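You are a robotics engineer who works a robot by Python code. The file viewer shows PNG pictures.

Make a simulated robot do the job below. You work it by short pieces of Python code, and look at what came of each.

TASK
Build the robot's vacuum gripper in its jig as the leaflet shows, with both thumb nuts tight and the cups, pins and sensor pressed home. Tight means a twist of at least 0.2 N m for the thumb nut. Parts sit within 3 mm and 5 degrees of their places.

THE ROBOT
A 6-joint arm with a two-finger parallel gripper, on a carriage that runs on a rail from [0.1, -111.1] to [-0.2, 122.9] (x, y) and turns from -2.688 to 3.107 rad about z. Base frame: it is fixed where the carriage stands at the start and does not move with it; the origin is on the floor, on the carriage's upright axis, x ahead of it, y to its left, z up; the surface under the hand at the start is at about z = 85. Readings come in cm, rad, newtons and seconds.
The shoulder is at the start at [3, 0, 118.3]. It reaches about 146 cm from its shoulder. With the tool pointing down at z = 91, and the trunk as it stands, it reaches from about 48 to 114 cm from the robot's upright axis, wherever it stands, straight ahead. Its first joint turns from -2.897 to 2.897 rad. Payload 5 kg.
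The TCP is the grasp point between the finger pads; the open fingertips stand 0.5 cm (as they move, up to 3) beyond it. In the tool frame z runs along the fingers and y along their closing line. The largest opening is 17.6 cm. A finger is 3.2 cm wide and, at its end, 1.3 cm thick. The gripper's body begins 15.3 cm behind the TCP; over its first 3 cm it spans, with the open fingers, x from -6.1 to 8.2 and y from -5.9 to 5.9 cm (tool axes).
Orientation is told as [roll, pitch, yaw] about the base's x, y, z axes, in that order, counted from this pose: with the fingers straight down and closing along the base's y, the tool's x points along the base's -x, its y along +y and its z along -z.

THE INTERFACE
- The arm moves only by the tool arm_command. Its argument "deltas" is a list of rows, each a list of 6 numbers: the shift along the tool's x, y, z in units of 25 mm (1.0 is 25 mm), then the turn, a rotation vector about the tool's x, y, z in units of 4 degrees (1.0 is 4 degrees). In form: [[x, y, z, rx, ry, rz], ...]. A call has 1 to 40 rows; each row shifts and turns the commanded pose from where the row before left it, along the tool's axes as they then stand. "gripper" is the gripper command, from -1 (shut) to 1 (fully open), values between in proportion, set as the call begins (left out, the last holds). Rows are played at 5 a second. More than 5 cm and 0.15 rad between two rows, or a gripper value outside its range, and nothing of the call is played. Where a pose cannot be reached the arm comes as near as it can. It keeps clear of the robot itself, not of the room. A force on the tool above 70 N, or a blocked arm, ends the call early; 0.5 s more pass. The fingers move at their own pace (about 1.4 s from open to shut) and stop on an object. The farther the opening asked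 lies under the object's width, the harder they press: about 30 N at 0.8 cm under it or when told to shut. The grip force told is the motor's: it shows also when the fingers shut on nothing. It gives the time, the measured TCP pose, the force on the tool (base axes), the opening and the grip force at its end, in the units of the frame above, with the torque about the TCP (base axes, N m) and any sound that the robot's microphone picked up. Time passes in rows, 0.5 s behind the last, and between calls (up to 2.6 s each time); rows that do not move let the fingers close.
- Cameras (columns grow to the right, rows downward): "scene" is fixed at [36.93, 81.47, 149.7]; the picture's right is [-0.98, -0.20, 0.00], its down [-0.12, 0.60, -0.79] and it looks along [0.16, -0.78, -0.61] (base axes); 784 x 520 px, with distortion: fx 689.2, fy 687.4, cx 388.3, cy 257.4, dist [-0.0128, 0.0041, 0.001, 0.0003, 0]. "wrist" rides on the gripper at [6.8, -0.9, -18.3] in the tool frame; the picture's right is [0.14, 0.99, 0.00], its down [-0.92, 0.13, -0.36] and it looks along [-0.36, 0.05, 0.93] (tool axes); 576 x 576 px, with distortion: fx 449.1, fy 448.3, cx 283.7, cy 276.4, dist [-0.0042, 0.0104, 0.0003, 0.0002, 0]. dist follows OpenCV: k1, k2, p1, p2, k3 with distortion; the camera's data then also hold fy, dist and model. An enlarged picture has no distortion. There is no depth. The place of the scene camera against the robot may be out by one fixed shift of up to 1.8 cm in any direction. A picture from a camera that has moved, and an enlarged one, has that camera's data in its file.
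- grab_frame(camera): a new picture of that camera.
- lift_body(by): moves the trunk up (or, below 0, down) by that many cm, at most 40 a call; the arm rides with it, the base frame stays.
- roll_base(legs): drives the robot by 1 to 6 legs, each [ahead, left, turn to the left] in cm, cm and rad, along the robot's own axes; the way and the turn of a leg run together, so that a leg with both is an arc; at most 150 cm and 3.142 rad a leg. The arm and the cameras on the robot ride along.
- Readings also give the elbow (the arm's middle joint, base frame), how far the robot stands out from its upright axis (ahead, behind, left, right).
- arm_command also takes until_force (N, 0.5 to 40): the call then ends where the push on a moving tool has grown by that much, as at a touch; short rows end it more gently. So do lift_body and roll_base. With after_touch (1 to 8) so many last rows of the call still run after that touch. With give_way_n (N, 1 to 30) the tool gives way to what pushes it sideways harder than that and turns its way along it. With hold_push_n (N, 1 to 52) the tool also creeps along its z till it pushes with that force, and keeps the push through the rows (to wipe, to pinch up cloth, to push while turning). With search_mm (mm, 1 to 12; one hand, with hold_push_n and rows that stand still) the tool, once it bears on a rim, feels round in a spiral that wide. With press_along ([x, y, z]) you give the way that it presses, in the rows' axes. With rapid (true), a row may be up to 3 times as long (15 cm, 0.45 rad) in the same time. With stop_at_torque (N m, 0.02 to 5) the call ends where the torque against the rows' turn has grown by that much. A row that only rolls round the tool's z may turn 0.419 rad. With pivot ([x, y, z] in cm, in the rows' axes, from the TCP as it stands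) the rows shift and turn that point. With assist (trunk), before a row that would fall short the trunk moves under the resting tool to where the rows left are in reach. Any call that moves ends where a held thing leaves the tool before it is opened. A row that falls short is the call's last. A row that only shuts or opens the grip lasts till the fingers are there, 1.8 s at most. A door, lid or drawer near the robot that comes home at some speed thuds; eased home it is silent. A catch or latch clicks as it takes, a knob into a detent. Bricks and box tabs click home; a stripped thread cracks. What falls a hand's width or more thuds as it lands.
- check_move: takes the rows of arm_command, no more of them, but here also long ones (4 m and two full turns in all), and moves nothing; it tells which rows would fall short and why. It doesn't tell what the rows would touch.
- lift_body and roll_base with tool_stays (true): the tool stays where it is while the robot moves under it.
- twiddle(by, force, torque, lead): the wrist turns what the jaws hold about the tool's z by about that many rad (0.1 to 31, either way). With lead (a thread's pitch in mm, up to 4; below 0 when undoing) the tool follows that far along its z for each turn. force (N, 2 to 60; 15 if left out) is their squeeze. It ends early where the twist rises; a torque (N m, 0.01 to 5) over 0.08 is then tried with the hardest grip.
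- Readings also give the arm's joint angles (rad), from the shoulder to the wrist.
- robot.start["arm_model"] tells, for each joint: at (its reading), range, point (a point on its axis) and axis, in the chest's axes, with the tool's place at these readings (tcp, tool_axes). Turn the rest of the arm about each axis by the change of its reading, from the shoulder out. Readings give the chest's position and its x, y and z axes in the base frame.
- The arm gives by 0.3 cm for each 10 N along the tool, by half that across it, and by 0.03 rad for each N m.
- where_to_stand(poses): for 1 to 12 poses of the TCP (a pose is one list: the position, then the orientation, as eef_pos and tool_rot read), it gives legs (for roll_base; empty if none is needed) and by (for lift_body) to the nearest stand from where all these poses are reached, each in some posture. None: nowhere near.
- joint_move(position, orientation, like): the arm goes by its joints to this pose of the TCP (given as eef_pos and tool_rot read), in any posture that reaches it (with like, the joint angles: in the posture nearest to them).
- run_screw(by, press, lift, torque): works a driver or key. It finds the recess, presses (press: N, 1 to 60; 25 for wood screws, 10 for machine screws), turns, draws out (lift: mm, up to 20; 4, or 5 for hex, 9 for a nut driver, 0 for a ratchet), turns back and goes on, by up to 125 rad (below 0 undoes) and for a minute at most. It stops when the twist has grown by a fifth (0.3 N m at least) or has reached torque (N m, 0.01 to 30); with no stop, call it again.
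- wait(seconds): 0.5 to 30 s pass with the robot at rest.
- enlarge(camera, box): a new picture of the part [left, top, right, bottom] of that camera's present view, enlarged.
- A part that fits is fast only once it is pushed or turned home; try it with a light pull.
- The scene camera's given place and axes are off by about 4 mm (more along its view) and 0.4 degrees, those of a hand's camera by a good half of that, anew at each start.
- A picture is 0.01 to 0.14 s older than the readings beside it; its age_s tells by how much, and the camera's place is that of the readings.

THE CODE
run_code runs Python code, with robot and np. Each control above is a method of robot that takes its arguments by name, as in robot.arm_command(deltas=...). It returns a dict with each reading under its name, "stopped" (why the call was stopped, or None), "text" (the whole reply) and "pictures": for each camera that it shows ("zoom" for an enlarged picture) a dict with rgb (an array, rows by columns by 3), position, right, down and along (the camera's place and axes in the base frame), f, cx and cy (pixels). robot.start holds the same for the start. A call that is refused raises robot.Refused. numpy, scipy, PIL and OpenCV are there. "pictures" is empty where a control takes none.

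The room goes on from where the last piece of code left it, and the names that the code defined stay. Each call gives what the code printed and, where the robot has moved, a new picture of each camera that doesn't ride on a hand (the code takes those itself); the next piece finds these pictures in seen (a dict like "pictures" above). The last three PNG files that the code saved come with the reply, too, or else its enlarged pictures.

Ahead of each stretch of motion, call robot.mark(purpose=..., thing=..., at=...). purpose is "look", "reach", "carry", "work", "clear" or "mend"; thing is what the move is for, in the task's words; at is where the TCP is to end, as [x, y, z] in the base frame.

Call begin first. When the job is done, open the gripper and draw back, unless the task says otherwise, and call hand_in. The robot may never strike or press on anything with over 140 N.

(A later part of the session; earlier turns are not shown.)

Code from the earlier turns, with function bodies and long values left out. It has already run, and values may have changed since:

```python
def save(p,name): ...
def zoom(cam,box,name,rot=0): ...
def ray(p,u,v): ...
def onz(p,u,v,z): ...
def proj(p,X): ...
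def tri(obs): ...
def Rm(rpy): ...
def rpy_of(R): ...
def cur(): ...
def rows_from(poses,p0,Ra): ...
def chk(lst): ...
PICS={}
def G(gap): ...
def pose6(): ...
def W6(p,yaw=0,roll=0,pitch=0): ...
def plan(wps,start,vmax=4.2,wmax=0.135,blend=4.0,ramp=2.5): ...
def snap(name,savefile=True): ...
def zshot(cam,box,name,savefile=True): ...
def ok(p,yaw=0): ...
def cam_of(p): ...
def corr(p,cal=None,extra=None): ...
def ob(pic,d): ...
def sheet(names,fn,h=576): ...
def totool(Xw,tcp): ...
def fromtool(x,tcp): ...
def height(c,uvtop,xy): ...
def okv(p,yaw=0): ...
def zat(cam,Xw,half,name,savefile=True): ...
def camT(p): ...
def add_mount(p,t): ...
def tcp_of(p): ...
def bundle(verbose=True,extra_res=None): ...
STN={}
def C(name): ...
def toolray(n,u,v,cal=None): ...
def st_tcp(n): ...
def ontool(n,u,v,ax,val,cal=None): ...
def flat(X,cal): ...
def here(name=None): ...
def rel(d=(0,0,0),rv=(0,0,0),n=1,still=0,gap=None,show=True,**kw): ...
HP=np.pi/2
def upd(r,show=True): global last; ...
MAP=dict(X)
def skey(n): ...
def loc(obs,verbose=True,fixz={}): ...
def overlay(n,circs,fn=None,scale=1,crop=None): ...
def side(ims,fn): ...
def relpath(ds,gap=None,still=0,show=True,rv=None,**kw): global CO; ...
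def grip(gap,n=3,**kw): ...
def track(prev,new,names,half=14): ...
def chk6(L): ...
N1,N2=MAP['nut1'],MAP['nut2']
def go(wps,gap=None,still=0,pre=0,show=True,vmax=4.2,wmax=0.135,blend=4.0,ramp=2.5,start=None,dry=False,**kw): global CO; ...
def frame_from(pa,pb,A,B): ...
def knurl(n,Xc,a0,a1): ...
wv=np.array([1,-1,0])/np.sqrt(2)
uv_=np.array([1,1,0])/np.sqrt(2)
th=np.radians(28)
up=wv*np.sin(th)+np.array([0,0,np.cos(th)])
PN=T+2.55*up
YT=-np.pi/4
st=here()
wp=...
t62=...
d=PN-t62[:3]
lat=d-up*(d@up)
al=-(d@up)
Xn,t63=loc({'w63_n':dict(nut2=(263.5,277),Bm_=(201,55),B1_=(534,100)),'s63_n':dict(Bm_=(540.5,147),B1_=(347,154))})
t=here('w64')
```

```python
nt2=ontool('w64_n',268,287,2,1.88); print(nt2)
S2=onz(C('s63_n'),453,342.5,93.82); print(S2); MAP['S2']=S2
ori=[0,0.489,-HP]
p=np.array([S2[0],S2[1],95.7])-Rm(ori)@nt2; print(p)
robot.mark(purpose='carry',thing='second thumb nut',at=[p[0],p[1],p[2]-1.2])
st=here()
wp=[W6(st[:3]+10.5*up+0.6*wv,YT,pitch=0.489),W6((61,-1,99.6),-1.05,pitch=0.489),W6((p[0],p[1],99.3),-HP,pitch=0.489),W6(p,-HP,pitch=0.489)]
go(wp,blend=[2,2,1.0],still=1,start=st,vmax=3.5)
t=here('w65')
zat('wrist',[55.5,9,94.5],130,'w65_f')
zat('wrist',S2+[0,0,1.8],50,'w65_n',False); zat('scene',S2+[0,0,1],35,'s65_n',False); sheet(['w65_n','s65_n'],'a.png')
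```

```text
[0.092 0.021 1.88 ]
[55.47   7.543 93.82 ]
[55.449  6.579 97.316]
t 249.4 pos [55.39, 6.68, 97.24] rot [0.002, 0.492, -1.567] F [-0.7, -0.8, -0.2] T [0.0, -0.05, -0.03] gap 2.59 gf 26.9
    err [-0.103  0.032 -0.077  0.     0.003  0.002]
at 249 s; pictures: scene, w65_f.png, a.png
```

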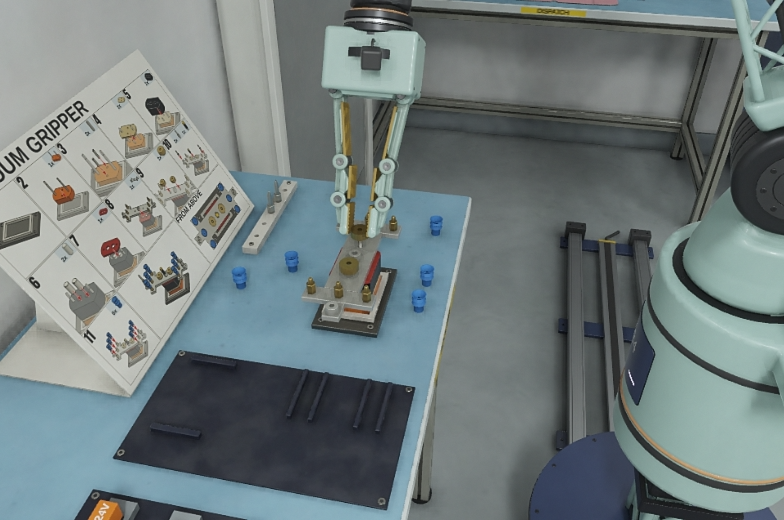

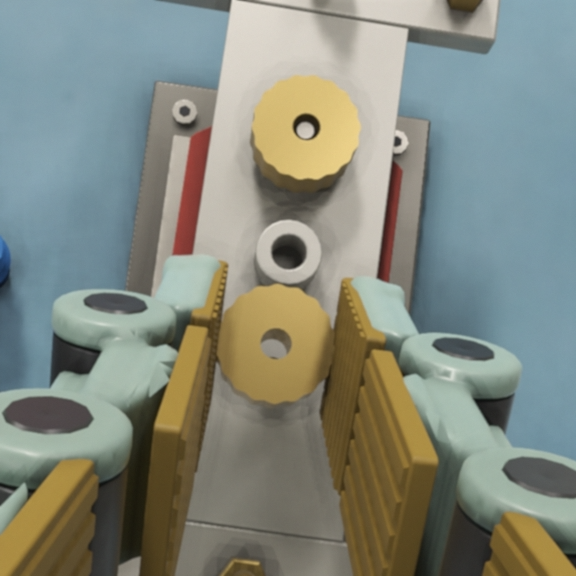

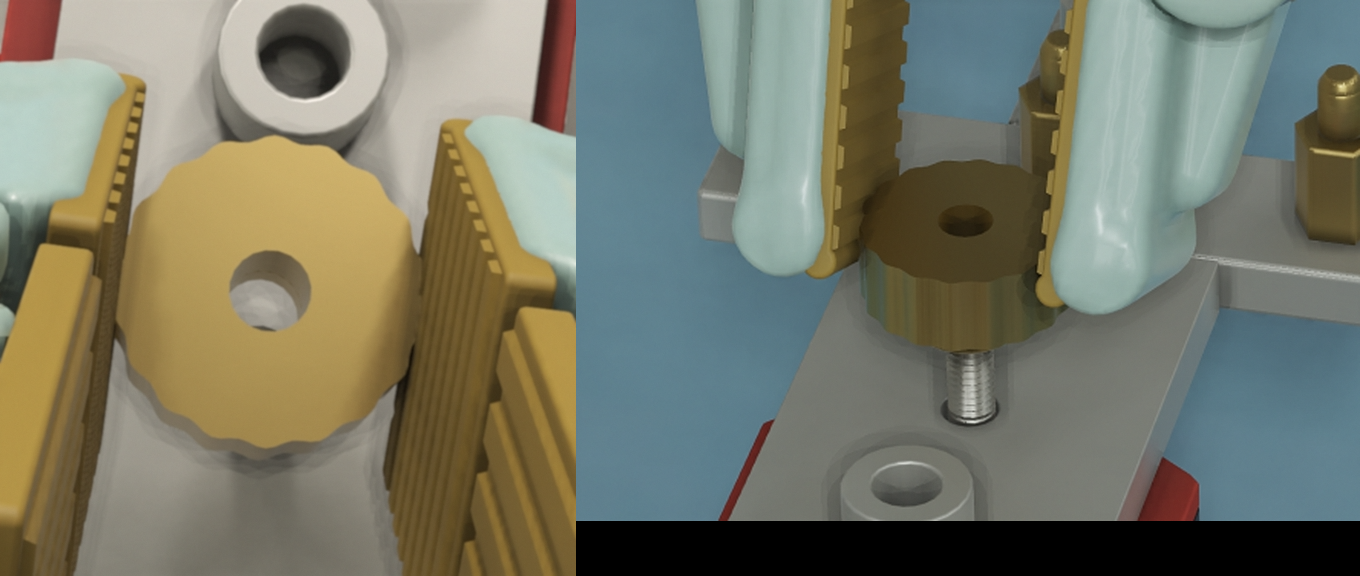

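```python
Xn,t65=loc({'w65_f':dict(jB=(184.5,111),jD=(397,141.5)),'w65_n':dict(Nt=(270.5,291),Bc_=(304,51),S2=(261,300)),'s65_n':dict(Nt=(966-576,220),Bc_=(906.5-576,483.5))})
print(S2-Xn['Nt'])
c=C('w65_n'); P=[onz(c,*uv,Xn['Nt'][2]) for uv in [(272,136),(262,446),(118,300),(420,285)]]; print(np.linalg.norm(P[0]-P[1]),np.linalg.norm(P[2]-P[3]),np.mean(P[:2],0))
```

```text
stn [ 0.147 -0.681  0.33  19.195  0.959  0.451] tcp [55.43   6.232 97.621 -0.001  0.511 -1.57 ] {'w65_f': 6.1, 'w65_n': 2.7, 's65_n': 2.3}
   Bc_ [55.645 10.079 93.288] tool [1.235 0.224 5.661]
   Nt [55.501  7.365 95.291] tool [-0.151  0.075  2.587]
[-0.031  0.178 -1.471]
2.6751646748454436 2.573564321454133 [55.462  7.37  95.291]
at 249 s; pictures: none, as the robot has not moved
```

```python
STN.pop(skey('w65_n'))
print(proj(C('w65_f'),np.array([MAP['jB'],MAP['jD'],[55.555,13.33,94.03],[55.53,10.42,93.54]])))
print(proj(C('w65_n'),np.array([S2,[55.53,10.42,93.54]])))
print(onz(C('s65_n'),906.5-576,483.5,93.54), onz(C('s65_n'),971-576,408,92.56))
cs=[(S2,0.19,'lime'),(S2,0.28,'lime')]
overlay('w65_n',cs,'a.png',scale=5,crop=(210,230,330,350))
```

```text
[[188.027 102.09 ]
 [399.454 131.876]
 [310.047 114.721]
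 [292.745 239.043]]
[[271.952 322.086]
 [313.619  18.939]]
[55.571 10.398 93.54 ] [55.503  7.511 92.56 ]
at 249 s; pictures: a.png
```

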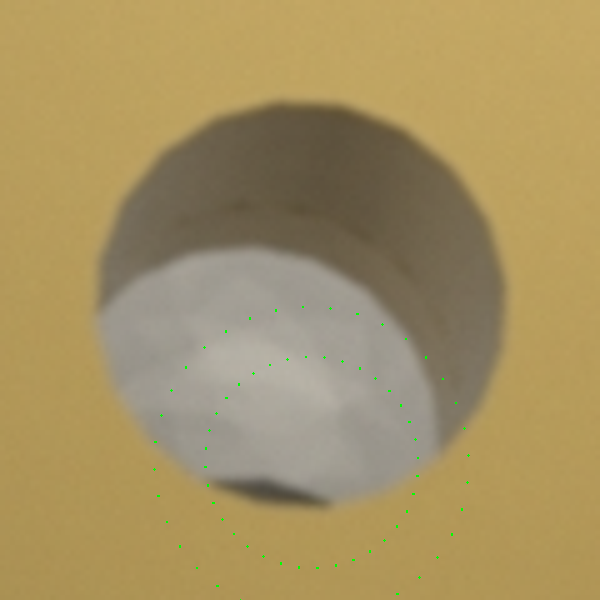

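```python
MAP['Bc']=onz(C('s65_n'),906.5-576,483.5,93.54)
Xn,t65=loc({'w65_f':dict(jB=(184.5,111),jD=(397,141.5)),'w65_n':dict(Nt=(270.5,291),Bc=(304,51)),'s65_n':dict(Nt=(966-576,220))})
print(S2-Xn['Nt'])
cs=[(S2,0.19,'lime'),(S2,0.28,'lime')]
overlay('w65_n',cs,'a.png',scale=4,crop=(200,230,340,400))
```

```text
stn [0.1   0.22  0.02  2.432 0.204 1.293] tcp [55.396  6.81  97.264 -0.001  0.494 -1.569] {'w65_f': 1.2, 'w65_n': 0.4, 's65_n': 0.1}
   Nt [55.422  7.782 95.594] tool [0.063 0.029 1.931]
[ 0.048 -0.239 -1.774]
at 249 s; pictures: a.png
```

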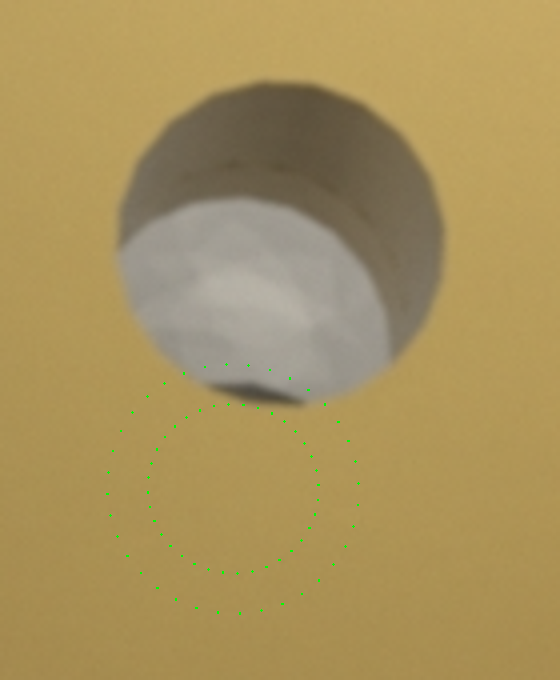

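```python
CO=np.array([0.0,0.491,-1.569])
relpath([(0.065,-0.23,-0.12)],still=1)
t=here('w66')
zat('wrist',[55.5,9,94.5],130,'w66_f',False)
zat('wrist',S2+[0,0,1.8],50,'w66_n',False); zat('scene',S2+[0,0,1],35,'s66_n',False); sheet(['w66_n','s66_n'],'a.png')
```

```text
t 249.9 pos [55.34, 6.46, 97.0] rot [0.001, 0.493, -1.567] F [-0.6, 0.4, -0.3] T [0.04, -0.01, -0.01] gap 2.59 gf 26.4
at 250 s; pictures: scene, a.png
```

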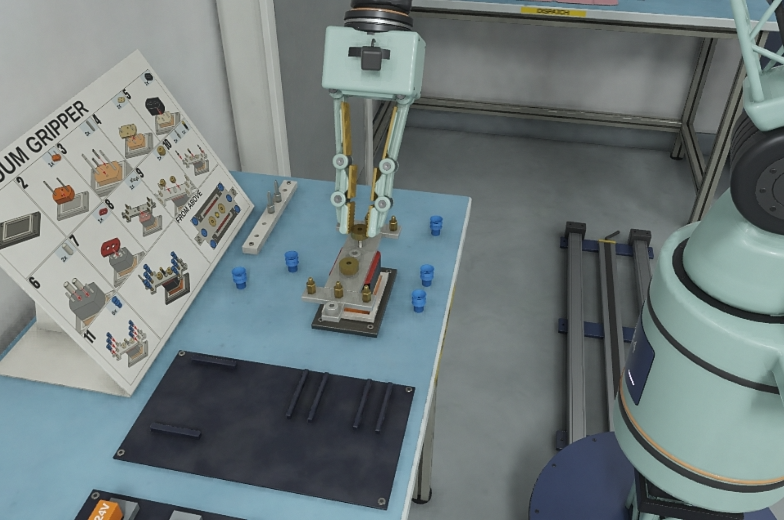

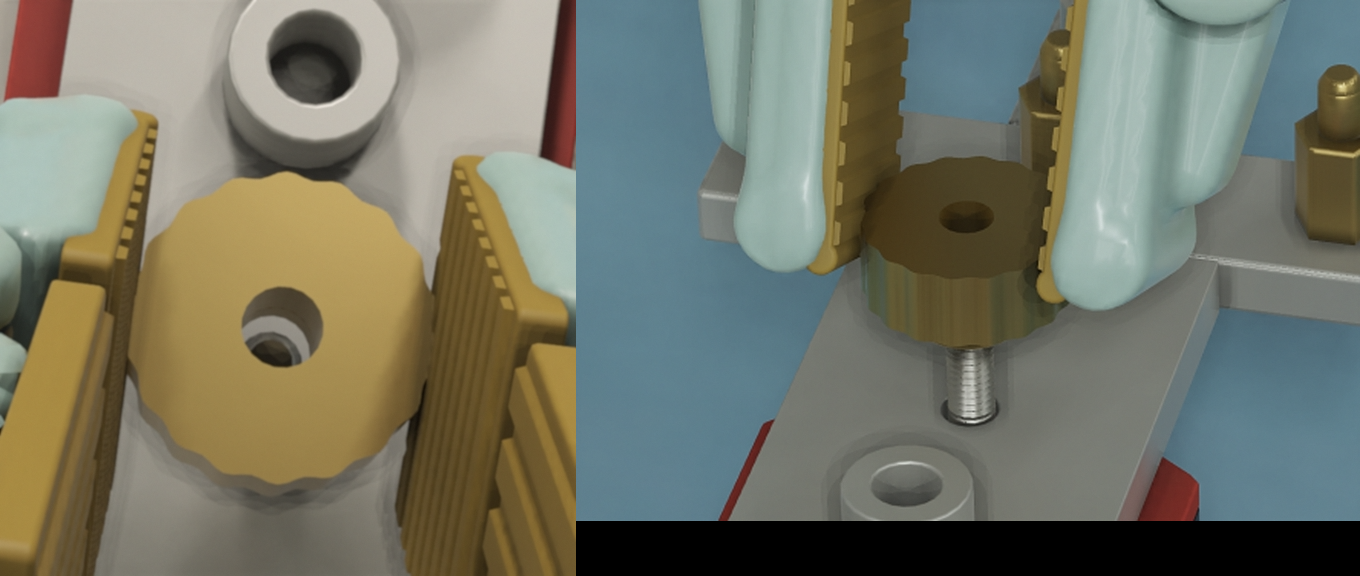

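```python
relpath([(0,0,-0.13)]*8,until_force=5)
t=here('w67')
zat('wrist',S2+[0,0,1],50,'w67_n',False); zat('scene',S2+[0,0,1],35,'s67_n',False); sheet(['w67_n','s67_n'],'a.png')
```

```text
t 251.9 pos [55.48, 6.4, 96.18] rot [0.001, 0.493, -1.567] F [0.6, 0.5, 0.2] T [0.06, 0.02, -0.01] gap 2.59 gf 26.7
at 252 s; pictures: scene, a.png
```

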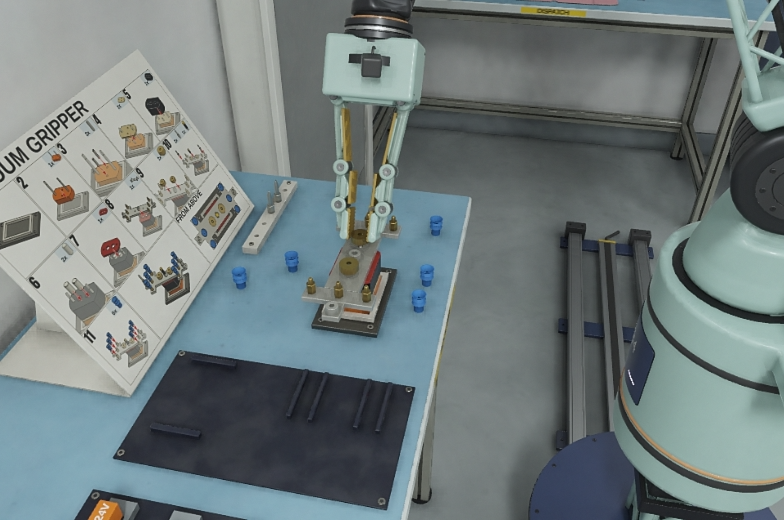

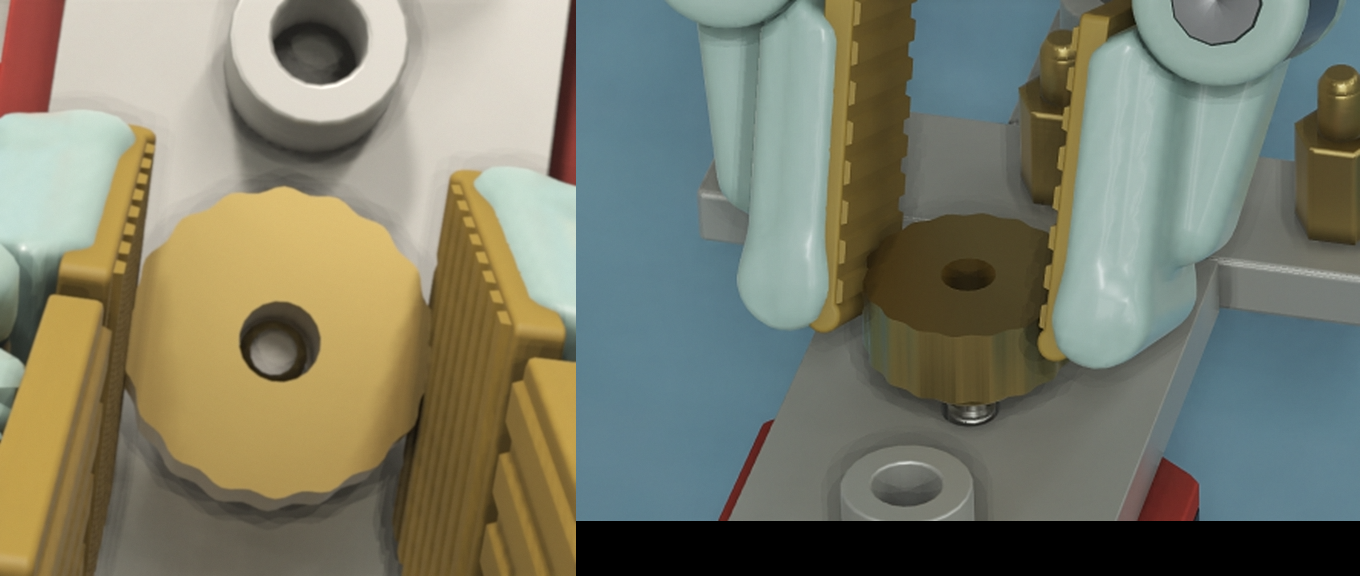

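```python
print(height(C('s67_n'),(968-576,274),S2[:2]))
relpath([(0,0,-0.1)]*4,until_force=4)
t=here('w68')
zat('wrist',S2+[0,0,1],50,'w68_n',False); zat('scene',S2+[0,0,1],35,'s68_n',False); sheet(['w68_n','s68_n'],'a.png')
```

```text
[55.479  7.545 94.619]
t 252.8 pos [55.39, 6.44, 96.03] rot [0.002, 0.493, -1.567] F [1.5, 1.7, -0.4] T [0.05, 0.02, 0.0] gap 2.59 gf 26.0
    ["stopped in row 2: the force on the tool changed by as much as was asked; the commanded pose now lies on the row's line, as far along as the tool got"]
at 253 s; pictures: scene, a.png
```

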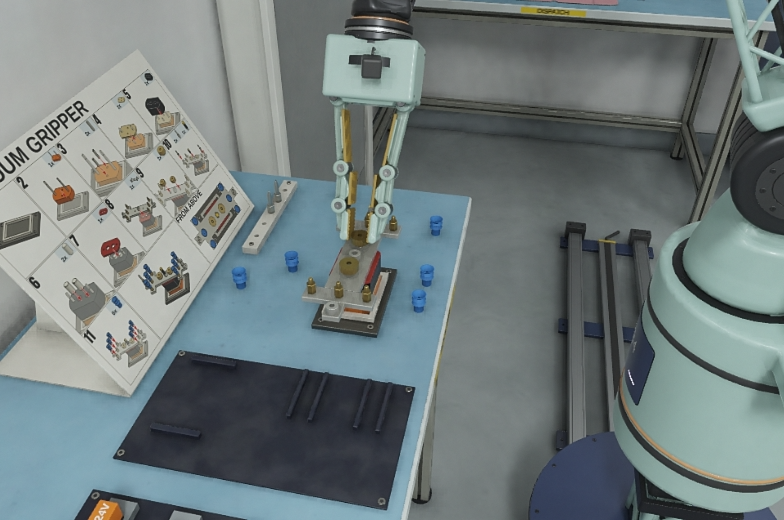

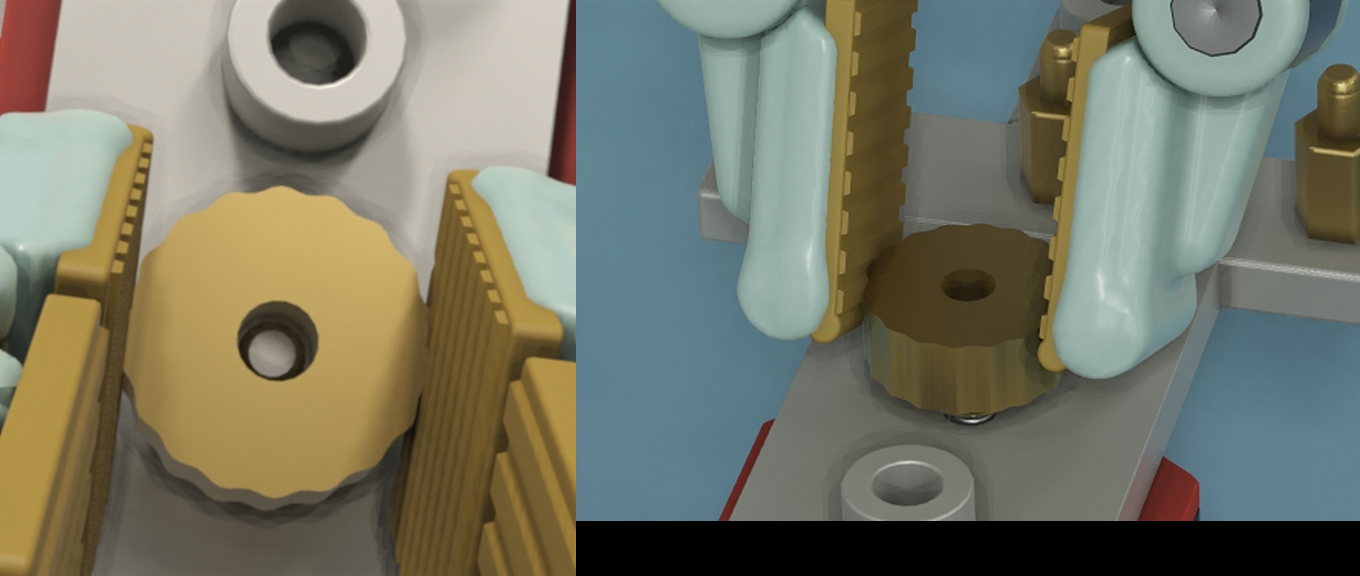

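```python
robot.mark(purpose='work',thing='second thumb nut',at=[55.49,7.54,96.25])
st=here(); st[:3]+=[0.05,0.15,0.03]
go([W6((55.49,7.54,96.3),-HP)],start=st,gap=3.6,pre=2,wmax=0.11,still=1)
t=here('w69')
zat('wrist',[55.5,9.5,93.5],130,'w69_f')
zat('scene',S2+[0,1,1],40,'s69_n')
```

```text
t 255.4 pos [55.38, 7.44, 96.34] rot [-0.002, -0.001, -1.57] F [0.3, 0.3, 1.1] T [-0.04, -0.02, -0.01] gap 3.58 gf 0.0
    err [-0.081 -0.174  0.032 -0.001 -0.001 -0.001]
at 255 s; pictures: scene, w69_f.png, s69_n.png
```

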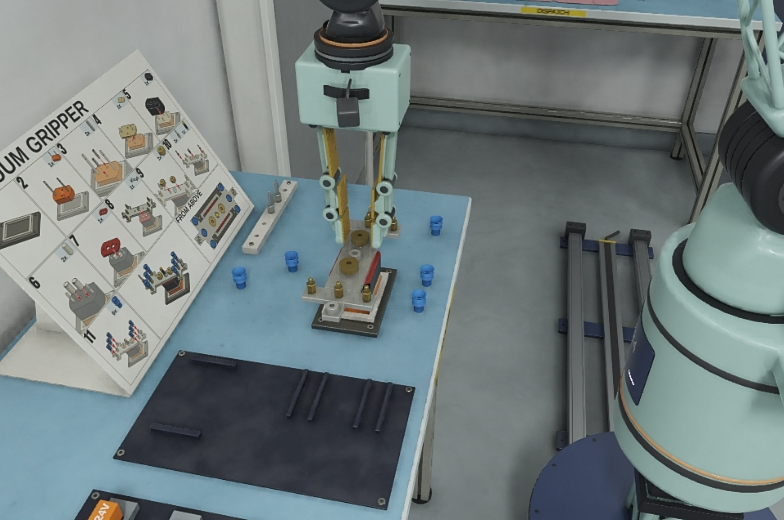

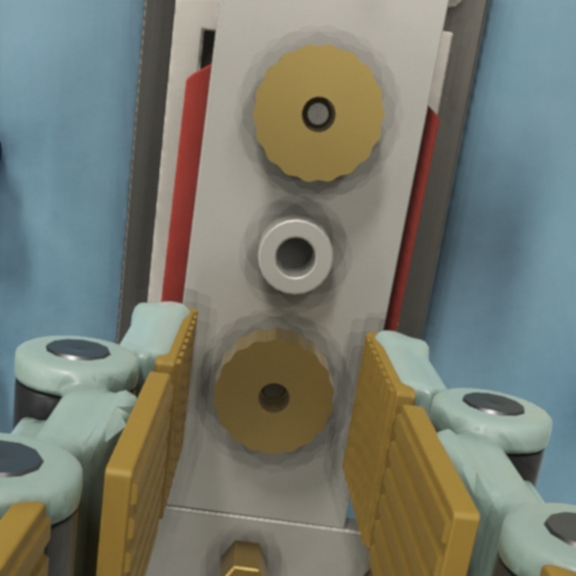

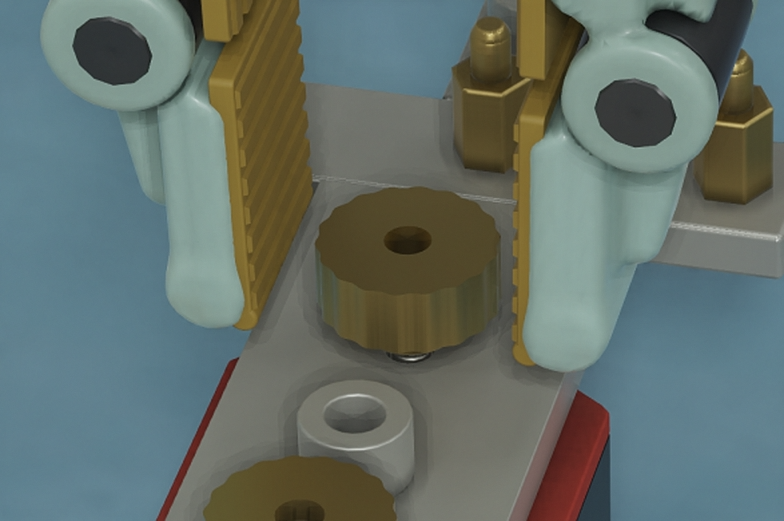

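```python
MAP['Bc']=onz(C('s69_n'),355.5,413,93.54); MAP['Nb']=onz(C('s69_n'),408,240,94.45); print(MAP['Bc'],MAP['Nb'])
Xn,t69=loc({'w69_f':dict(Bc=(295.5,256.5),Nb=(274.5,397),fa_=(369,336)),'s69_n':dict(fa_=(258,316))})
print(totool(MAP['Nb'],t69))
d=np.r_[MAP['Nb'][:2]-t69[:2],96.27-t69[2]]; print(d)
```

```text
[55.563 10.382 93.54 ] [55.491  7.538 94.45 ]
stn [-0.004  0.131 -0.073  1.622  0.114 -0.219] tcp [55.43   7.453 96.24  -0.001  0.001 -1.574] {'w69_f': 1.2, 's69_n': 0.7}
   fa_ [57.3    8.972 93.904] tool [1.522 1.868 2.336]
[0.083 0.062 1.79 ]
[0.061 0.084 0.03 ]
at 255 s; pictures: none, as the robot has not moved
```

```python
relpath([(0.05,0.04,0.03)])
r=upd(robot.twiddle(by=31,force=15,torque=0.35,lead=0.12))
t=here('w70'); print(t)
zat('scene',S2+[0,1,1],40,'s70_n')
zat('wrist',[55.5,8.5,93.5],110,'w70_n')
```

```text
t 255.7 pos [55.38, 7.43, 96.33] rot [-0.002, 0.0, -1.57] F [-0.1, 0.7, -0.5] T [0.0, 0.0, 0.03] gap 3.58 gf 0.1
t 321.0 pos [55.49, 7.58, 96.24] rot [-0.008, 0.014, -2.451] F [-0.8, 0.2, -0.5] T [-0.04, -0.02, -0.04] gap 3.8 gf 0.0
    ['mean force: [0.04, 0.12, 0.15]', 'fingers rolled: 19.722', 'strokes: 7']
[55.487  7.485 96.261 -0.008  0.014 -2.452]
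at 321 s; pictures: scene, s70_n.png, w70_n.png
```

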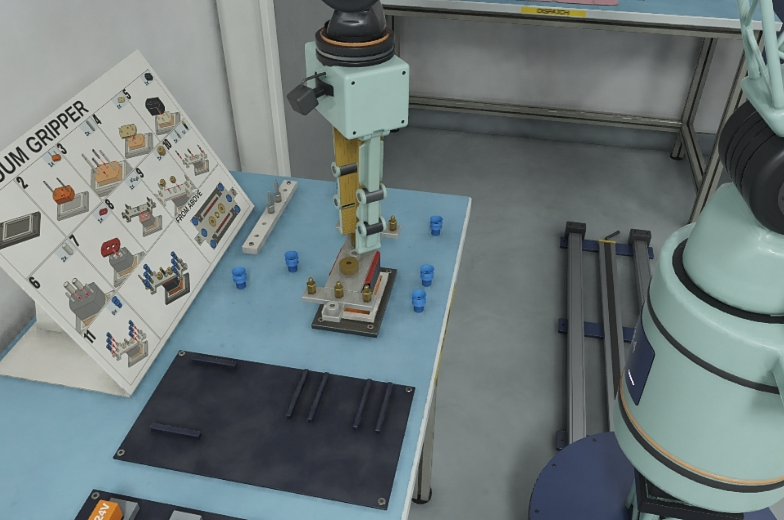

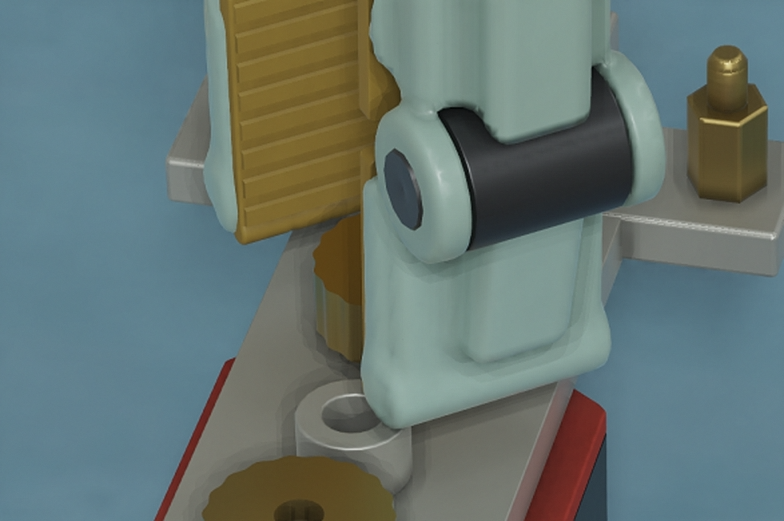

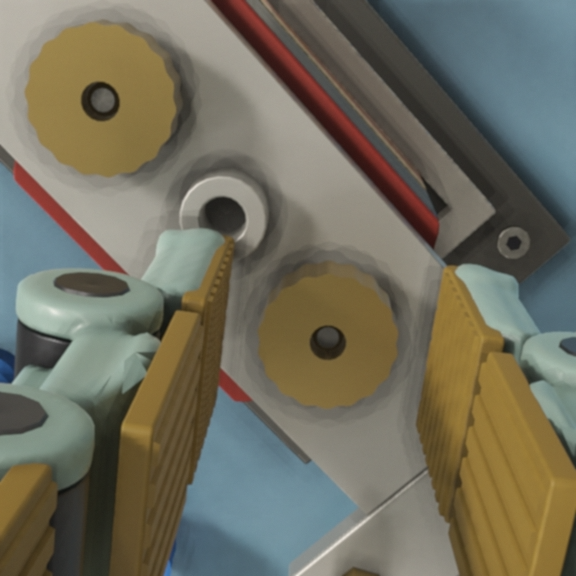

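```python
CO=np.array([-0.007,0.012,-2.452])
Xn,t70=loc({'w70_n':dict(Nb_=(328,342.5),Na_=(100.5,101),jC=(513.5,242),Bc=(224,217))},fixz={'Nb_':94.12,'Na_':94.03})
st=t70.copy(); st[3:]=CO
go([W6((Xn['Nb_'][0],Xn['Nb_'][1],96.22),-2.452)],start=st)
r=upd(robot.twiddle(by=14,force=15,torque=0.35,lead=0.12))
t=here('w71'); print(t)
zat('scene',S2+[0,1,1],40,'s71_n')
zat('wrist',[55.5,8.5,93.5],110,'w71_n')
```

```text
stn [-0.009  0.09   0.014  1.904 -0.879  0.958] tcp [55.495  7.512 96.283 -0.009  0.016 -2.451] {'w70_n': 0.7}
   Na_ [55.51  13.298 94.03 ] tool [ 3.661 -4.432  2.35 ]
   Nb_ [55.475  7.485 94.12 ] tool [-0.066  0.027  2.162]
t 321.7 pos [55.49, 7.58, 96.25] rot [-0.005, 0.0, -2.452] F [0.5, -0.1, -0.2] T [0.02, -0.01, -0.03] gap 3.8 gf 0.0
    err [ 0.018 -0.01   0.078 -0.004  0.    -0.   ]
t 365.1 pos [55.47, 7.63, 96.25] rot [-0.007, 0.008, -0.721] F [0.5, 0.2, 0.5] T [0.01, -0.01, 0.02] gap 3.85 gf 0.0
    ['mean force: [0.06, 0.01, 0.02]', 'fingers rolled: 7.243', 'strokes: 5', 'stopped: it turns too hard, or the strokes slip, at about 0.31 N m']
[55.473  7.49  96.296 -0.008  0.009 -0.722]
at 365 s; pictures: scene, s71_n.png, w71_n.png
```

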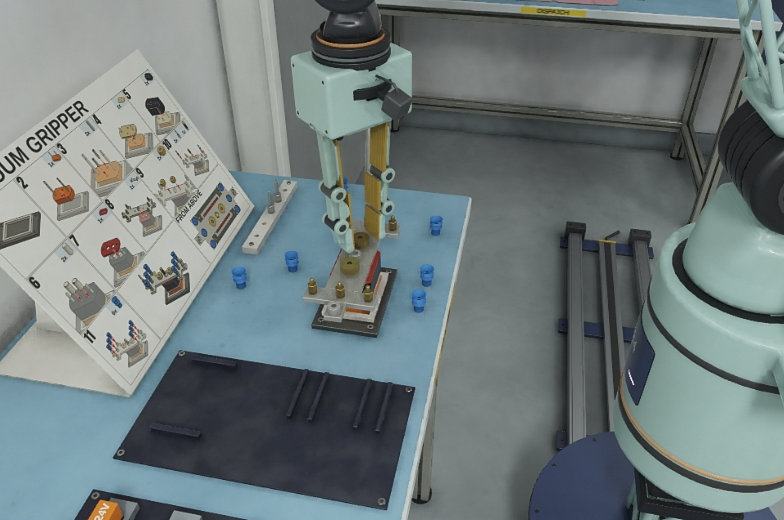

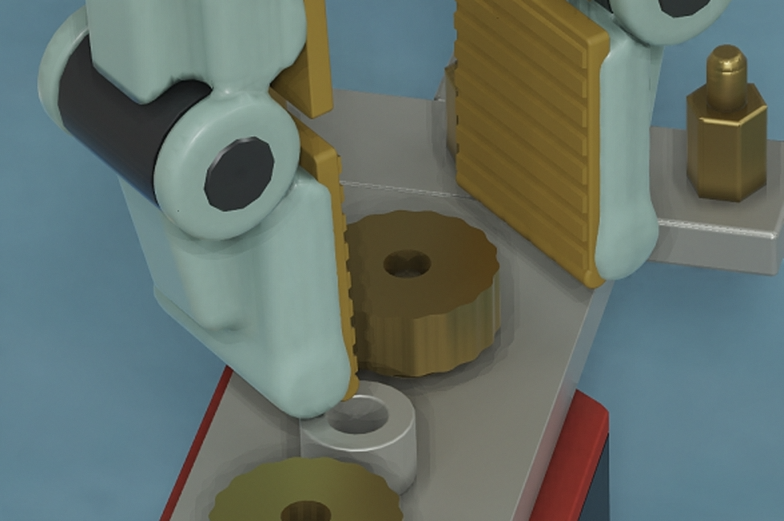

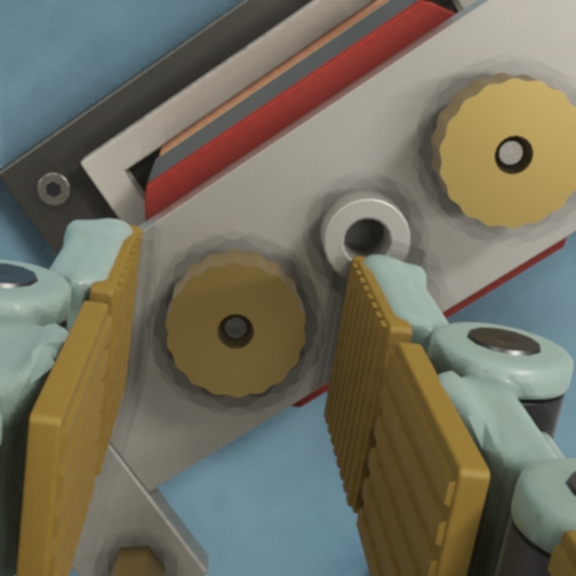

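```python
print('nut top',height(C('s71_n'),(408,263.5),[55.485,7.53]))
P1,P2=MAP['p1tip'],MAP['p2tip']; print(P1,P2,MAP['rh1'])
c=C('s_rack'); print('collar top',height(c,(311,203),P1[:2]),'bottom',height(c,(314,236),P1[:2]))
CO=np.array([-0.006,0.007,-0.722])
robot.mark(purpose='reach',thing='locating pin',at=[P1[0],P1[1],90.5])
st=here()
go([W6((st[0],st[1],99),-0.6),W6((P1[0]-2,P1[1]+1,97.5),HP-0.1),W6((P1[0],P1[1],96),HP),W6((P1[0],P1[1],93.6),HP)],blend=[1.2,2,1],still=1,start=st,gap=3.8)
t=here('w72')
zat('wrist',P1-[0,1,2],90,'w72_p')
zat('scene',P1+[0,-1,-1],40,'s72_p')
zat('scene',[55.5,1.5,93.5],50,'s72_a',False);zat('scene',[55.5,19,93.5],50,'s72_b',False); sheet(['s72_a','s72_b'],'a.png')
```

```text
nut top [55.502  7.535 94.042]
[73.991 -6.496 90.396] [73.97  -9.864 90.429] [73.959 -3.073 86.492]
collar top [73.97  -6.505 87.65 ] bottom [74.    -6.492 86.513]
t 369.5 pos [73.96, -6.24, 93.59] rot [0.01, 0.0, 1.576] F [0.7, -0.2, -0.2] T [-0.02, 0.0, 0.01] gap 3.85 gf 0.1
    err [-0.005  0.17  -0.054  0.009  0.001  0.004]
at 369 s; pictures: scene, w72_p.png, s72_p.png, a.png
```

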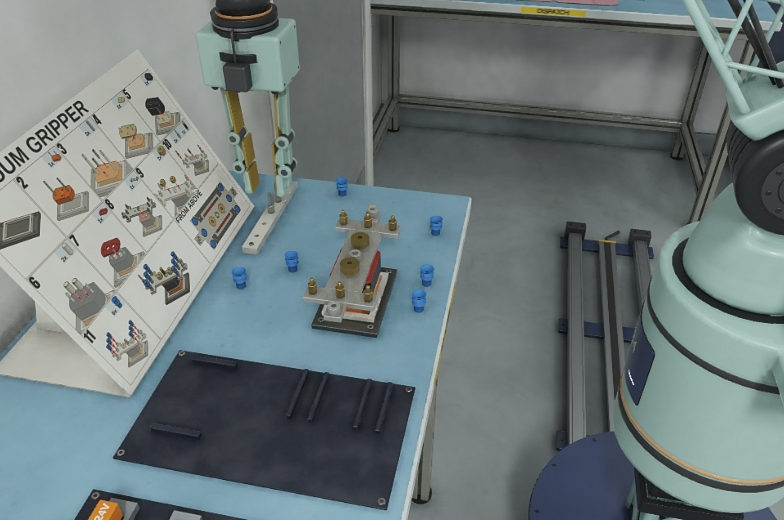

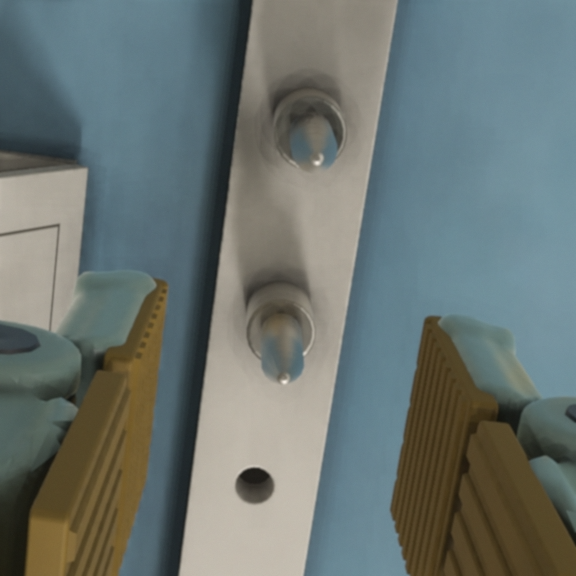

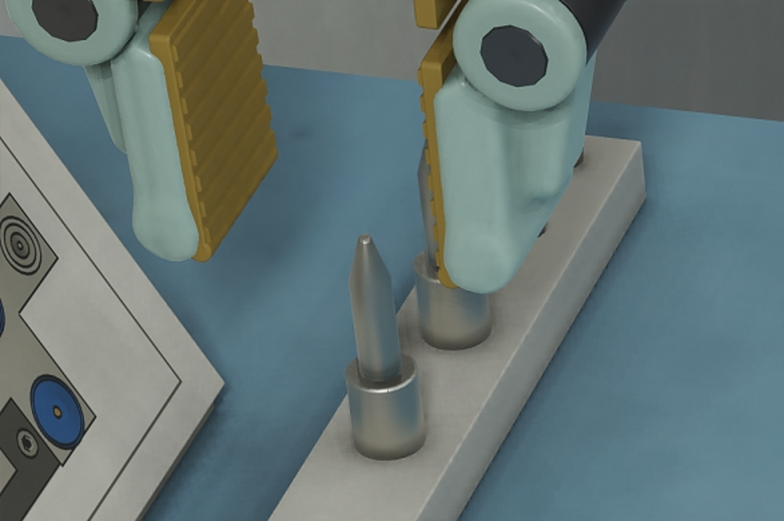

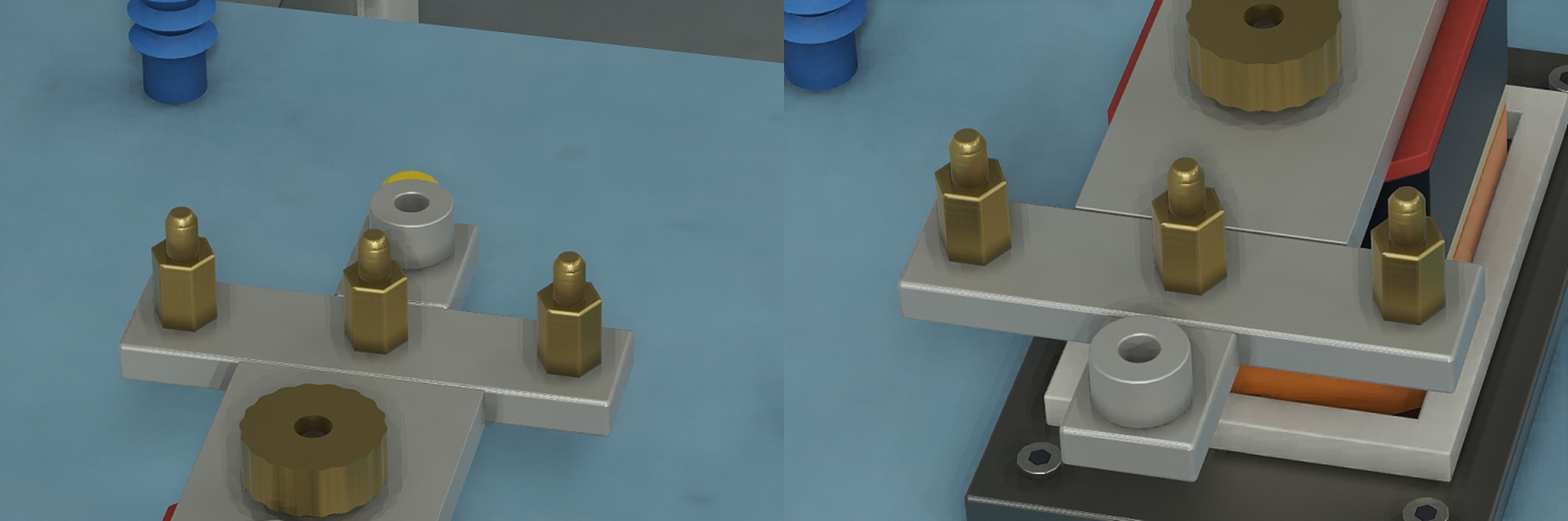

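```python
Xn,t72=loc({'w72_p':dict(rh1=(255,486),Pt=(284.5,379),fb_=(391,512)),'s72_p':dict(Pt=(364,238.5),fb_=(437,273))})
P1=Xn['Pt']; P2b=onz(C('w72_p'),318,160.5,P1[2]); print(P2b, 'collar',onz(C('w72_p'),280.5,330,87.68),onz(C('w72_p'),309.5,135,87.68))
CO=np.array([0.007,0.0,1.574])
go([W6((P1[0],P1[1]+0.05,t72[2]-1.2),HP),W6((P1[0],P1[1]+0.05,90.42),HP)],start=t72,vmax=2.2,blend=0.6,still=1,gap=2.2)
t=here('w73')
zat('wrist',P1-[0,0,1.5],60,'w73_p',False); zat('scene',P1+[0,0,-1.5],35,'s73_p',False); sheet(['w73_p','s73_p'],'a.png')
```

```text
stn [ 0.036  0.085 -0.004  0.658  0.607  0.281] tcp [74.033 -6.315 93.502  0.008  0.     1.575] {'w72_p': 0.9, 's72_p': 0.4}
   Pt [73.978 -6.454 90.462] tool [0.137 0.031 3.041]
   fb_ [72.065 -4.739 91.118] tool [-1.585  1.942  2.4  ]
[73.966 -9.835 90.462] collar [73.995 -6.471 87.68 ] [73.993 -9.815 87.68 ]
t 370.6 pos [74.01, -6.38, 90.33] rot [-0.003, -0.003, 1.577] F [0.8, 0.0, 0.1] T [0.01, -0.04, -0.03] gap 2.25 gf 0.2
    err [-0.004 -0.026 -0.058 -0.001 -0.001  0.004]
at 371 s; pictures: scene, a.png
```

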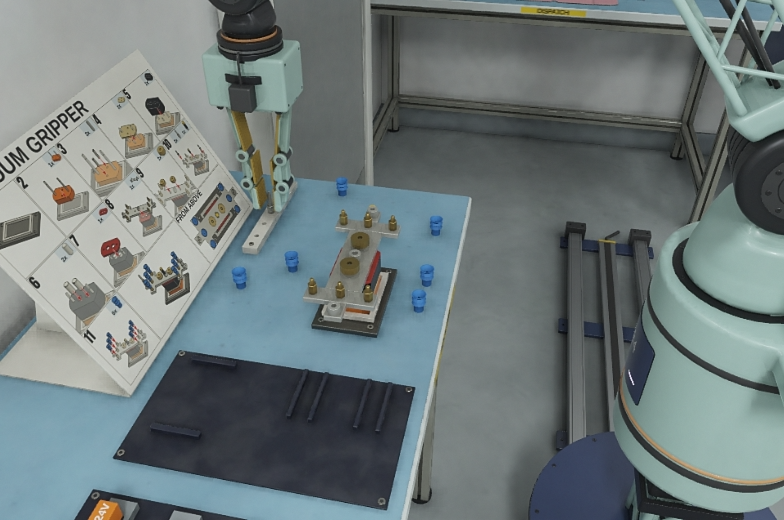

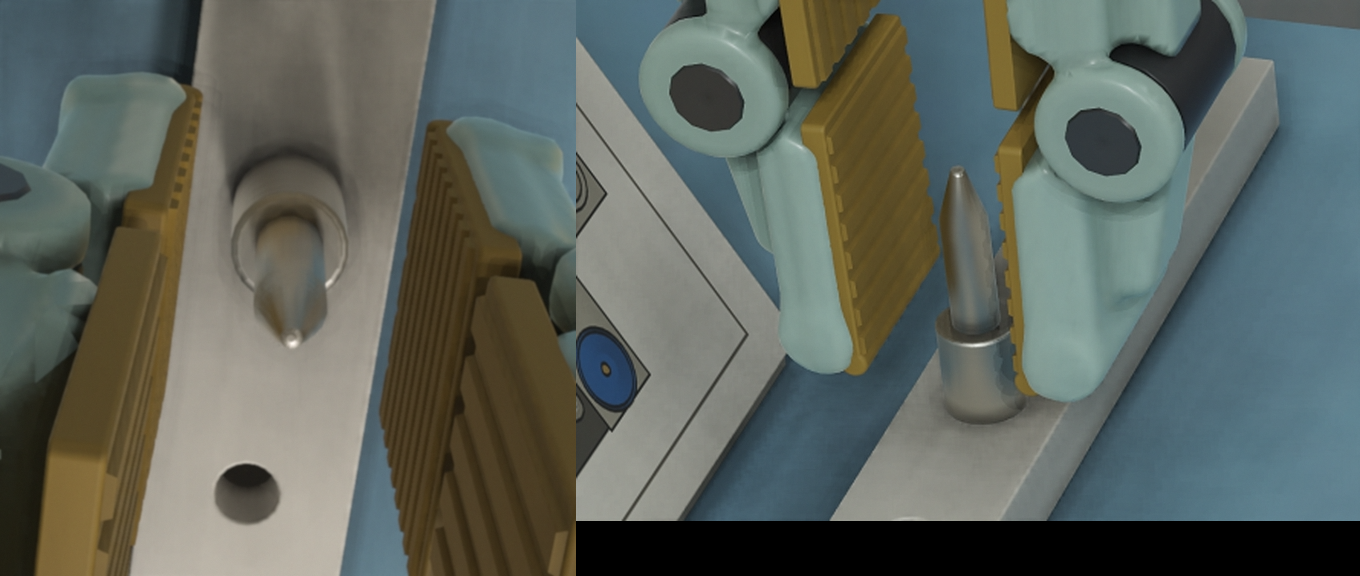

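```python
Xn,t73=loc({'w73_p':dict(rh1=(247.5,492.5),Pt=(291.5,341),fb_=(380,410),Co=(289,247)),'s73_p':dict(Pt=(957-576,170.5),fb_=(1016-576,381),Co=(975-576,325))})
print(height(C('s73_p'),(985-576,400),Xn['Co'][:2]))
```

```text
stn [ 0.004  0.037  0.012  0.678 -0.334  0.242] tcp [73.946 -6.431 90.411 -0.    -0.001  1.574] {'w73_p': 0.4, 's73_p': 0.6}
   Co [73.98  -6.454 87.849] tool [ 0.026 -0.034  2.562]
   Pt [73.963 -6.429 90.499] tool [-0.002 -0.017 -0.088]
   fb_ [72.804 -4.9   88.053] tool [-1.531  1.138  2.36 ]
[73.98  -6.453 86.542]
at 371 s; pictures: none, as the robot has not moved
```

```python
relpath([(0.02,0,0.08)],still=3,gap=0)
t=here('w74'); zat('wrist',P1-[0,0,1.5],60,'w74_p',False)
ca,cb=C('s72_a'),C('s72_b')
Bm=onz(ca,409.5,202,93.54); Bp=onz(cb,1137.5-784,348.5,93.54); print(Bm,Bp,np.linalg.norm(Bm-Bp))
BB=[onz(ca,*uv,94.79) for uv in [(180.5,211.5),(373,234),(569,256)]]+[onz(cb,*uv,94.79) for uv in [(966.5-784,134),(1185-784,163),(1407-784,192)]]; print(np.array(BB))
robot.mark(purpose='carry',thing='locating pin',at=[Bp[0],Bp[1],97.5])
st=here()
go([W6((st[0],st[1],95),HP),W6((66,10,101),HP),W6((Bp[0],Bp[1],101),HP),W6((Bp[0],Bp[1],99.1),HP)],blend=[1.8,4,1.0],still=1,start=st,ramp=3.5)
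t=here('w75')
zat('wrist',Bp+[0,-3.5,0],140,'w75_f')
zat('wrist',Bp+[0,0,2.5],60,'w75_p',False); zat('scene',Bp+[0,0,2],35,'s75_p',False); sheet(['w75_p','s75_p'],'a.png')
```

```text
t 372.0 pos [73.99, -6.42, 90.49] rot [-0.002, -0.002, 1.565] F [-0.1, -0.1, 1.1] T [-0.01, 0.02, -0.03] gap 0.68 gf 29.2
    ['mean force: [0.11, -0.1, 0.19]']
[55.598 -0.379 93.54 ] [55.526 21.186 93.54 ] 21.564846931546555
[[59.161  2.591 94.79 ]
 [55.579  2.589 94.79 ]
 [51.981  2.558 94.79 ]
 [59.117 18.14  94.79 ]
 [55.525 18.129 94.79 ]
 [51.928 18.107 94.79 ]]
t 375.3 pos [55.49, 21.17, 99.08] rot [-0.002, -0.002, 1.565] F [0.1, 0.6, 0.2] T [0.01, -0.03, 0.01] gap 0.68 gf 28.5
    err [-0.084 -0.058 -0.01  -0.002 -0.002 -0.005]
at 375 s; pictures: scene, w75_f.png, a.png
```

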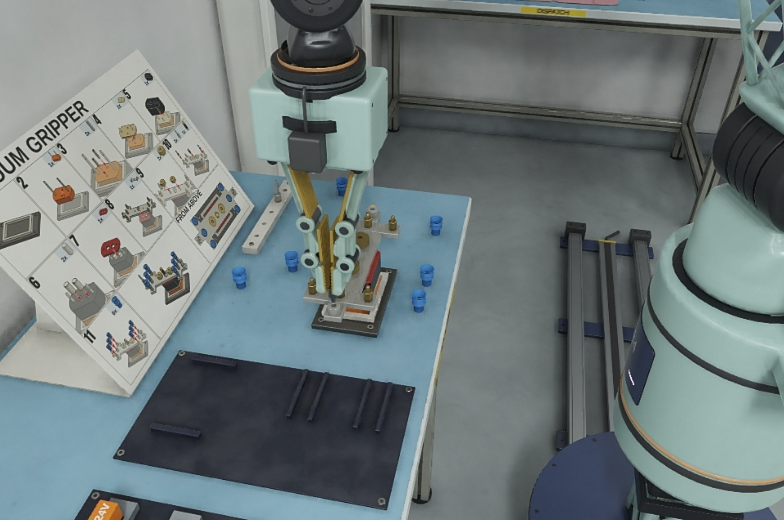

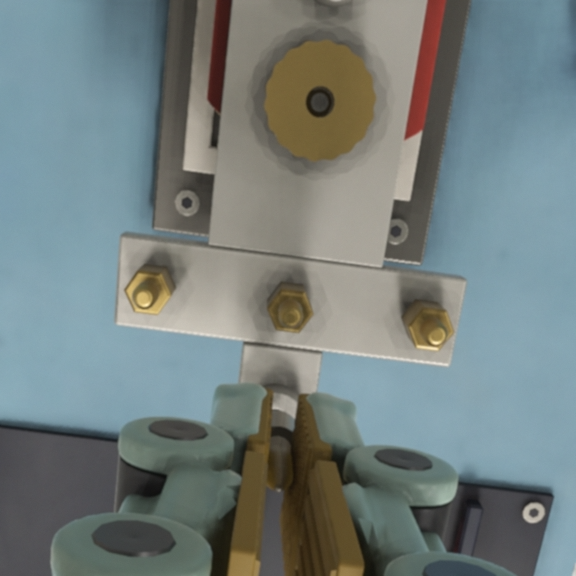

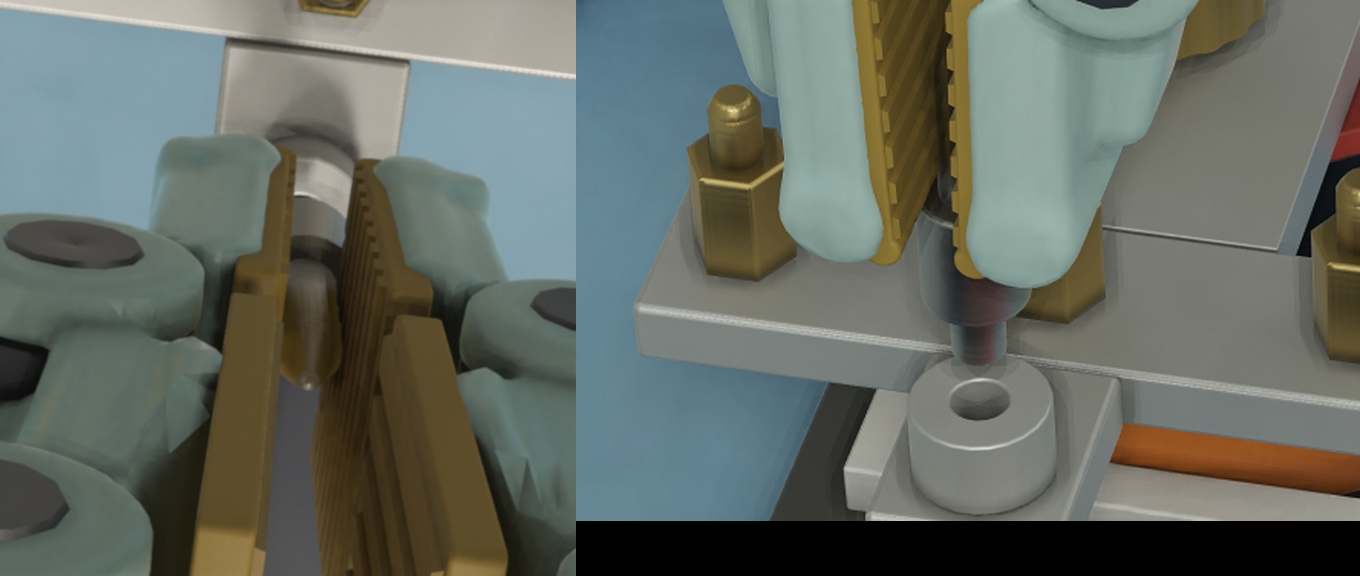

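```python
for i in range(6): MAP['B%d'%(i+1)]=BB[i]
Xn,t75=loc({'w75_f':dict(jD=(187,202),jB=(396,231),B4=(143.5,297),B5=(290.5,315),B6=(436.5,334))})
tip=ontool('w75_p',307.5,385,2,-0.01); print(tip)
cs=[(Bp,0.35,'lime')]
for zz,r_,col in [(2.64,0.6,'red'),(3.97,0.6,'red'),(4.9,0.29,'yellow')]: cs.append((fromtool([tip[0],tip[1],zz],t75),r_,col))
Bw=fromtool([tip[0],tip[1],4.95],t75); print(Bp-Bw)
side([overlay('w75_p',cs,scale=3,crop=(230,130,400,400)),overlay('s75_p',cs,scale=3,crop=(310,170,500,440))],'a.png')
```

```text
stn [ 0.103 -0.056 -0.035  1.979  0.33  -0.636] tcp [55.497 21.066 99.079 -0.002 -0.004  1.566] {'w75_f': 1.2}
[-0.009  0.036 -0.01 ]
[ 0.058  0.092 -0.589]
at 375 s; pictures: a.png
```

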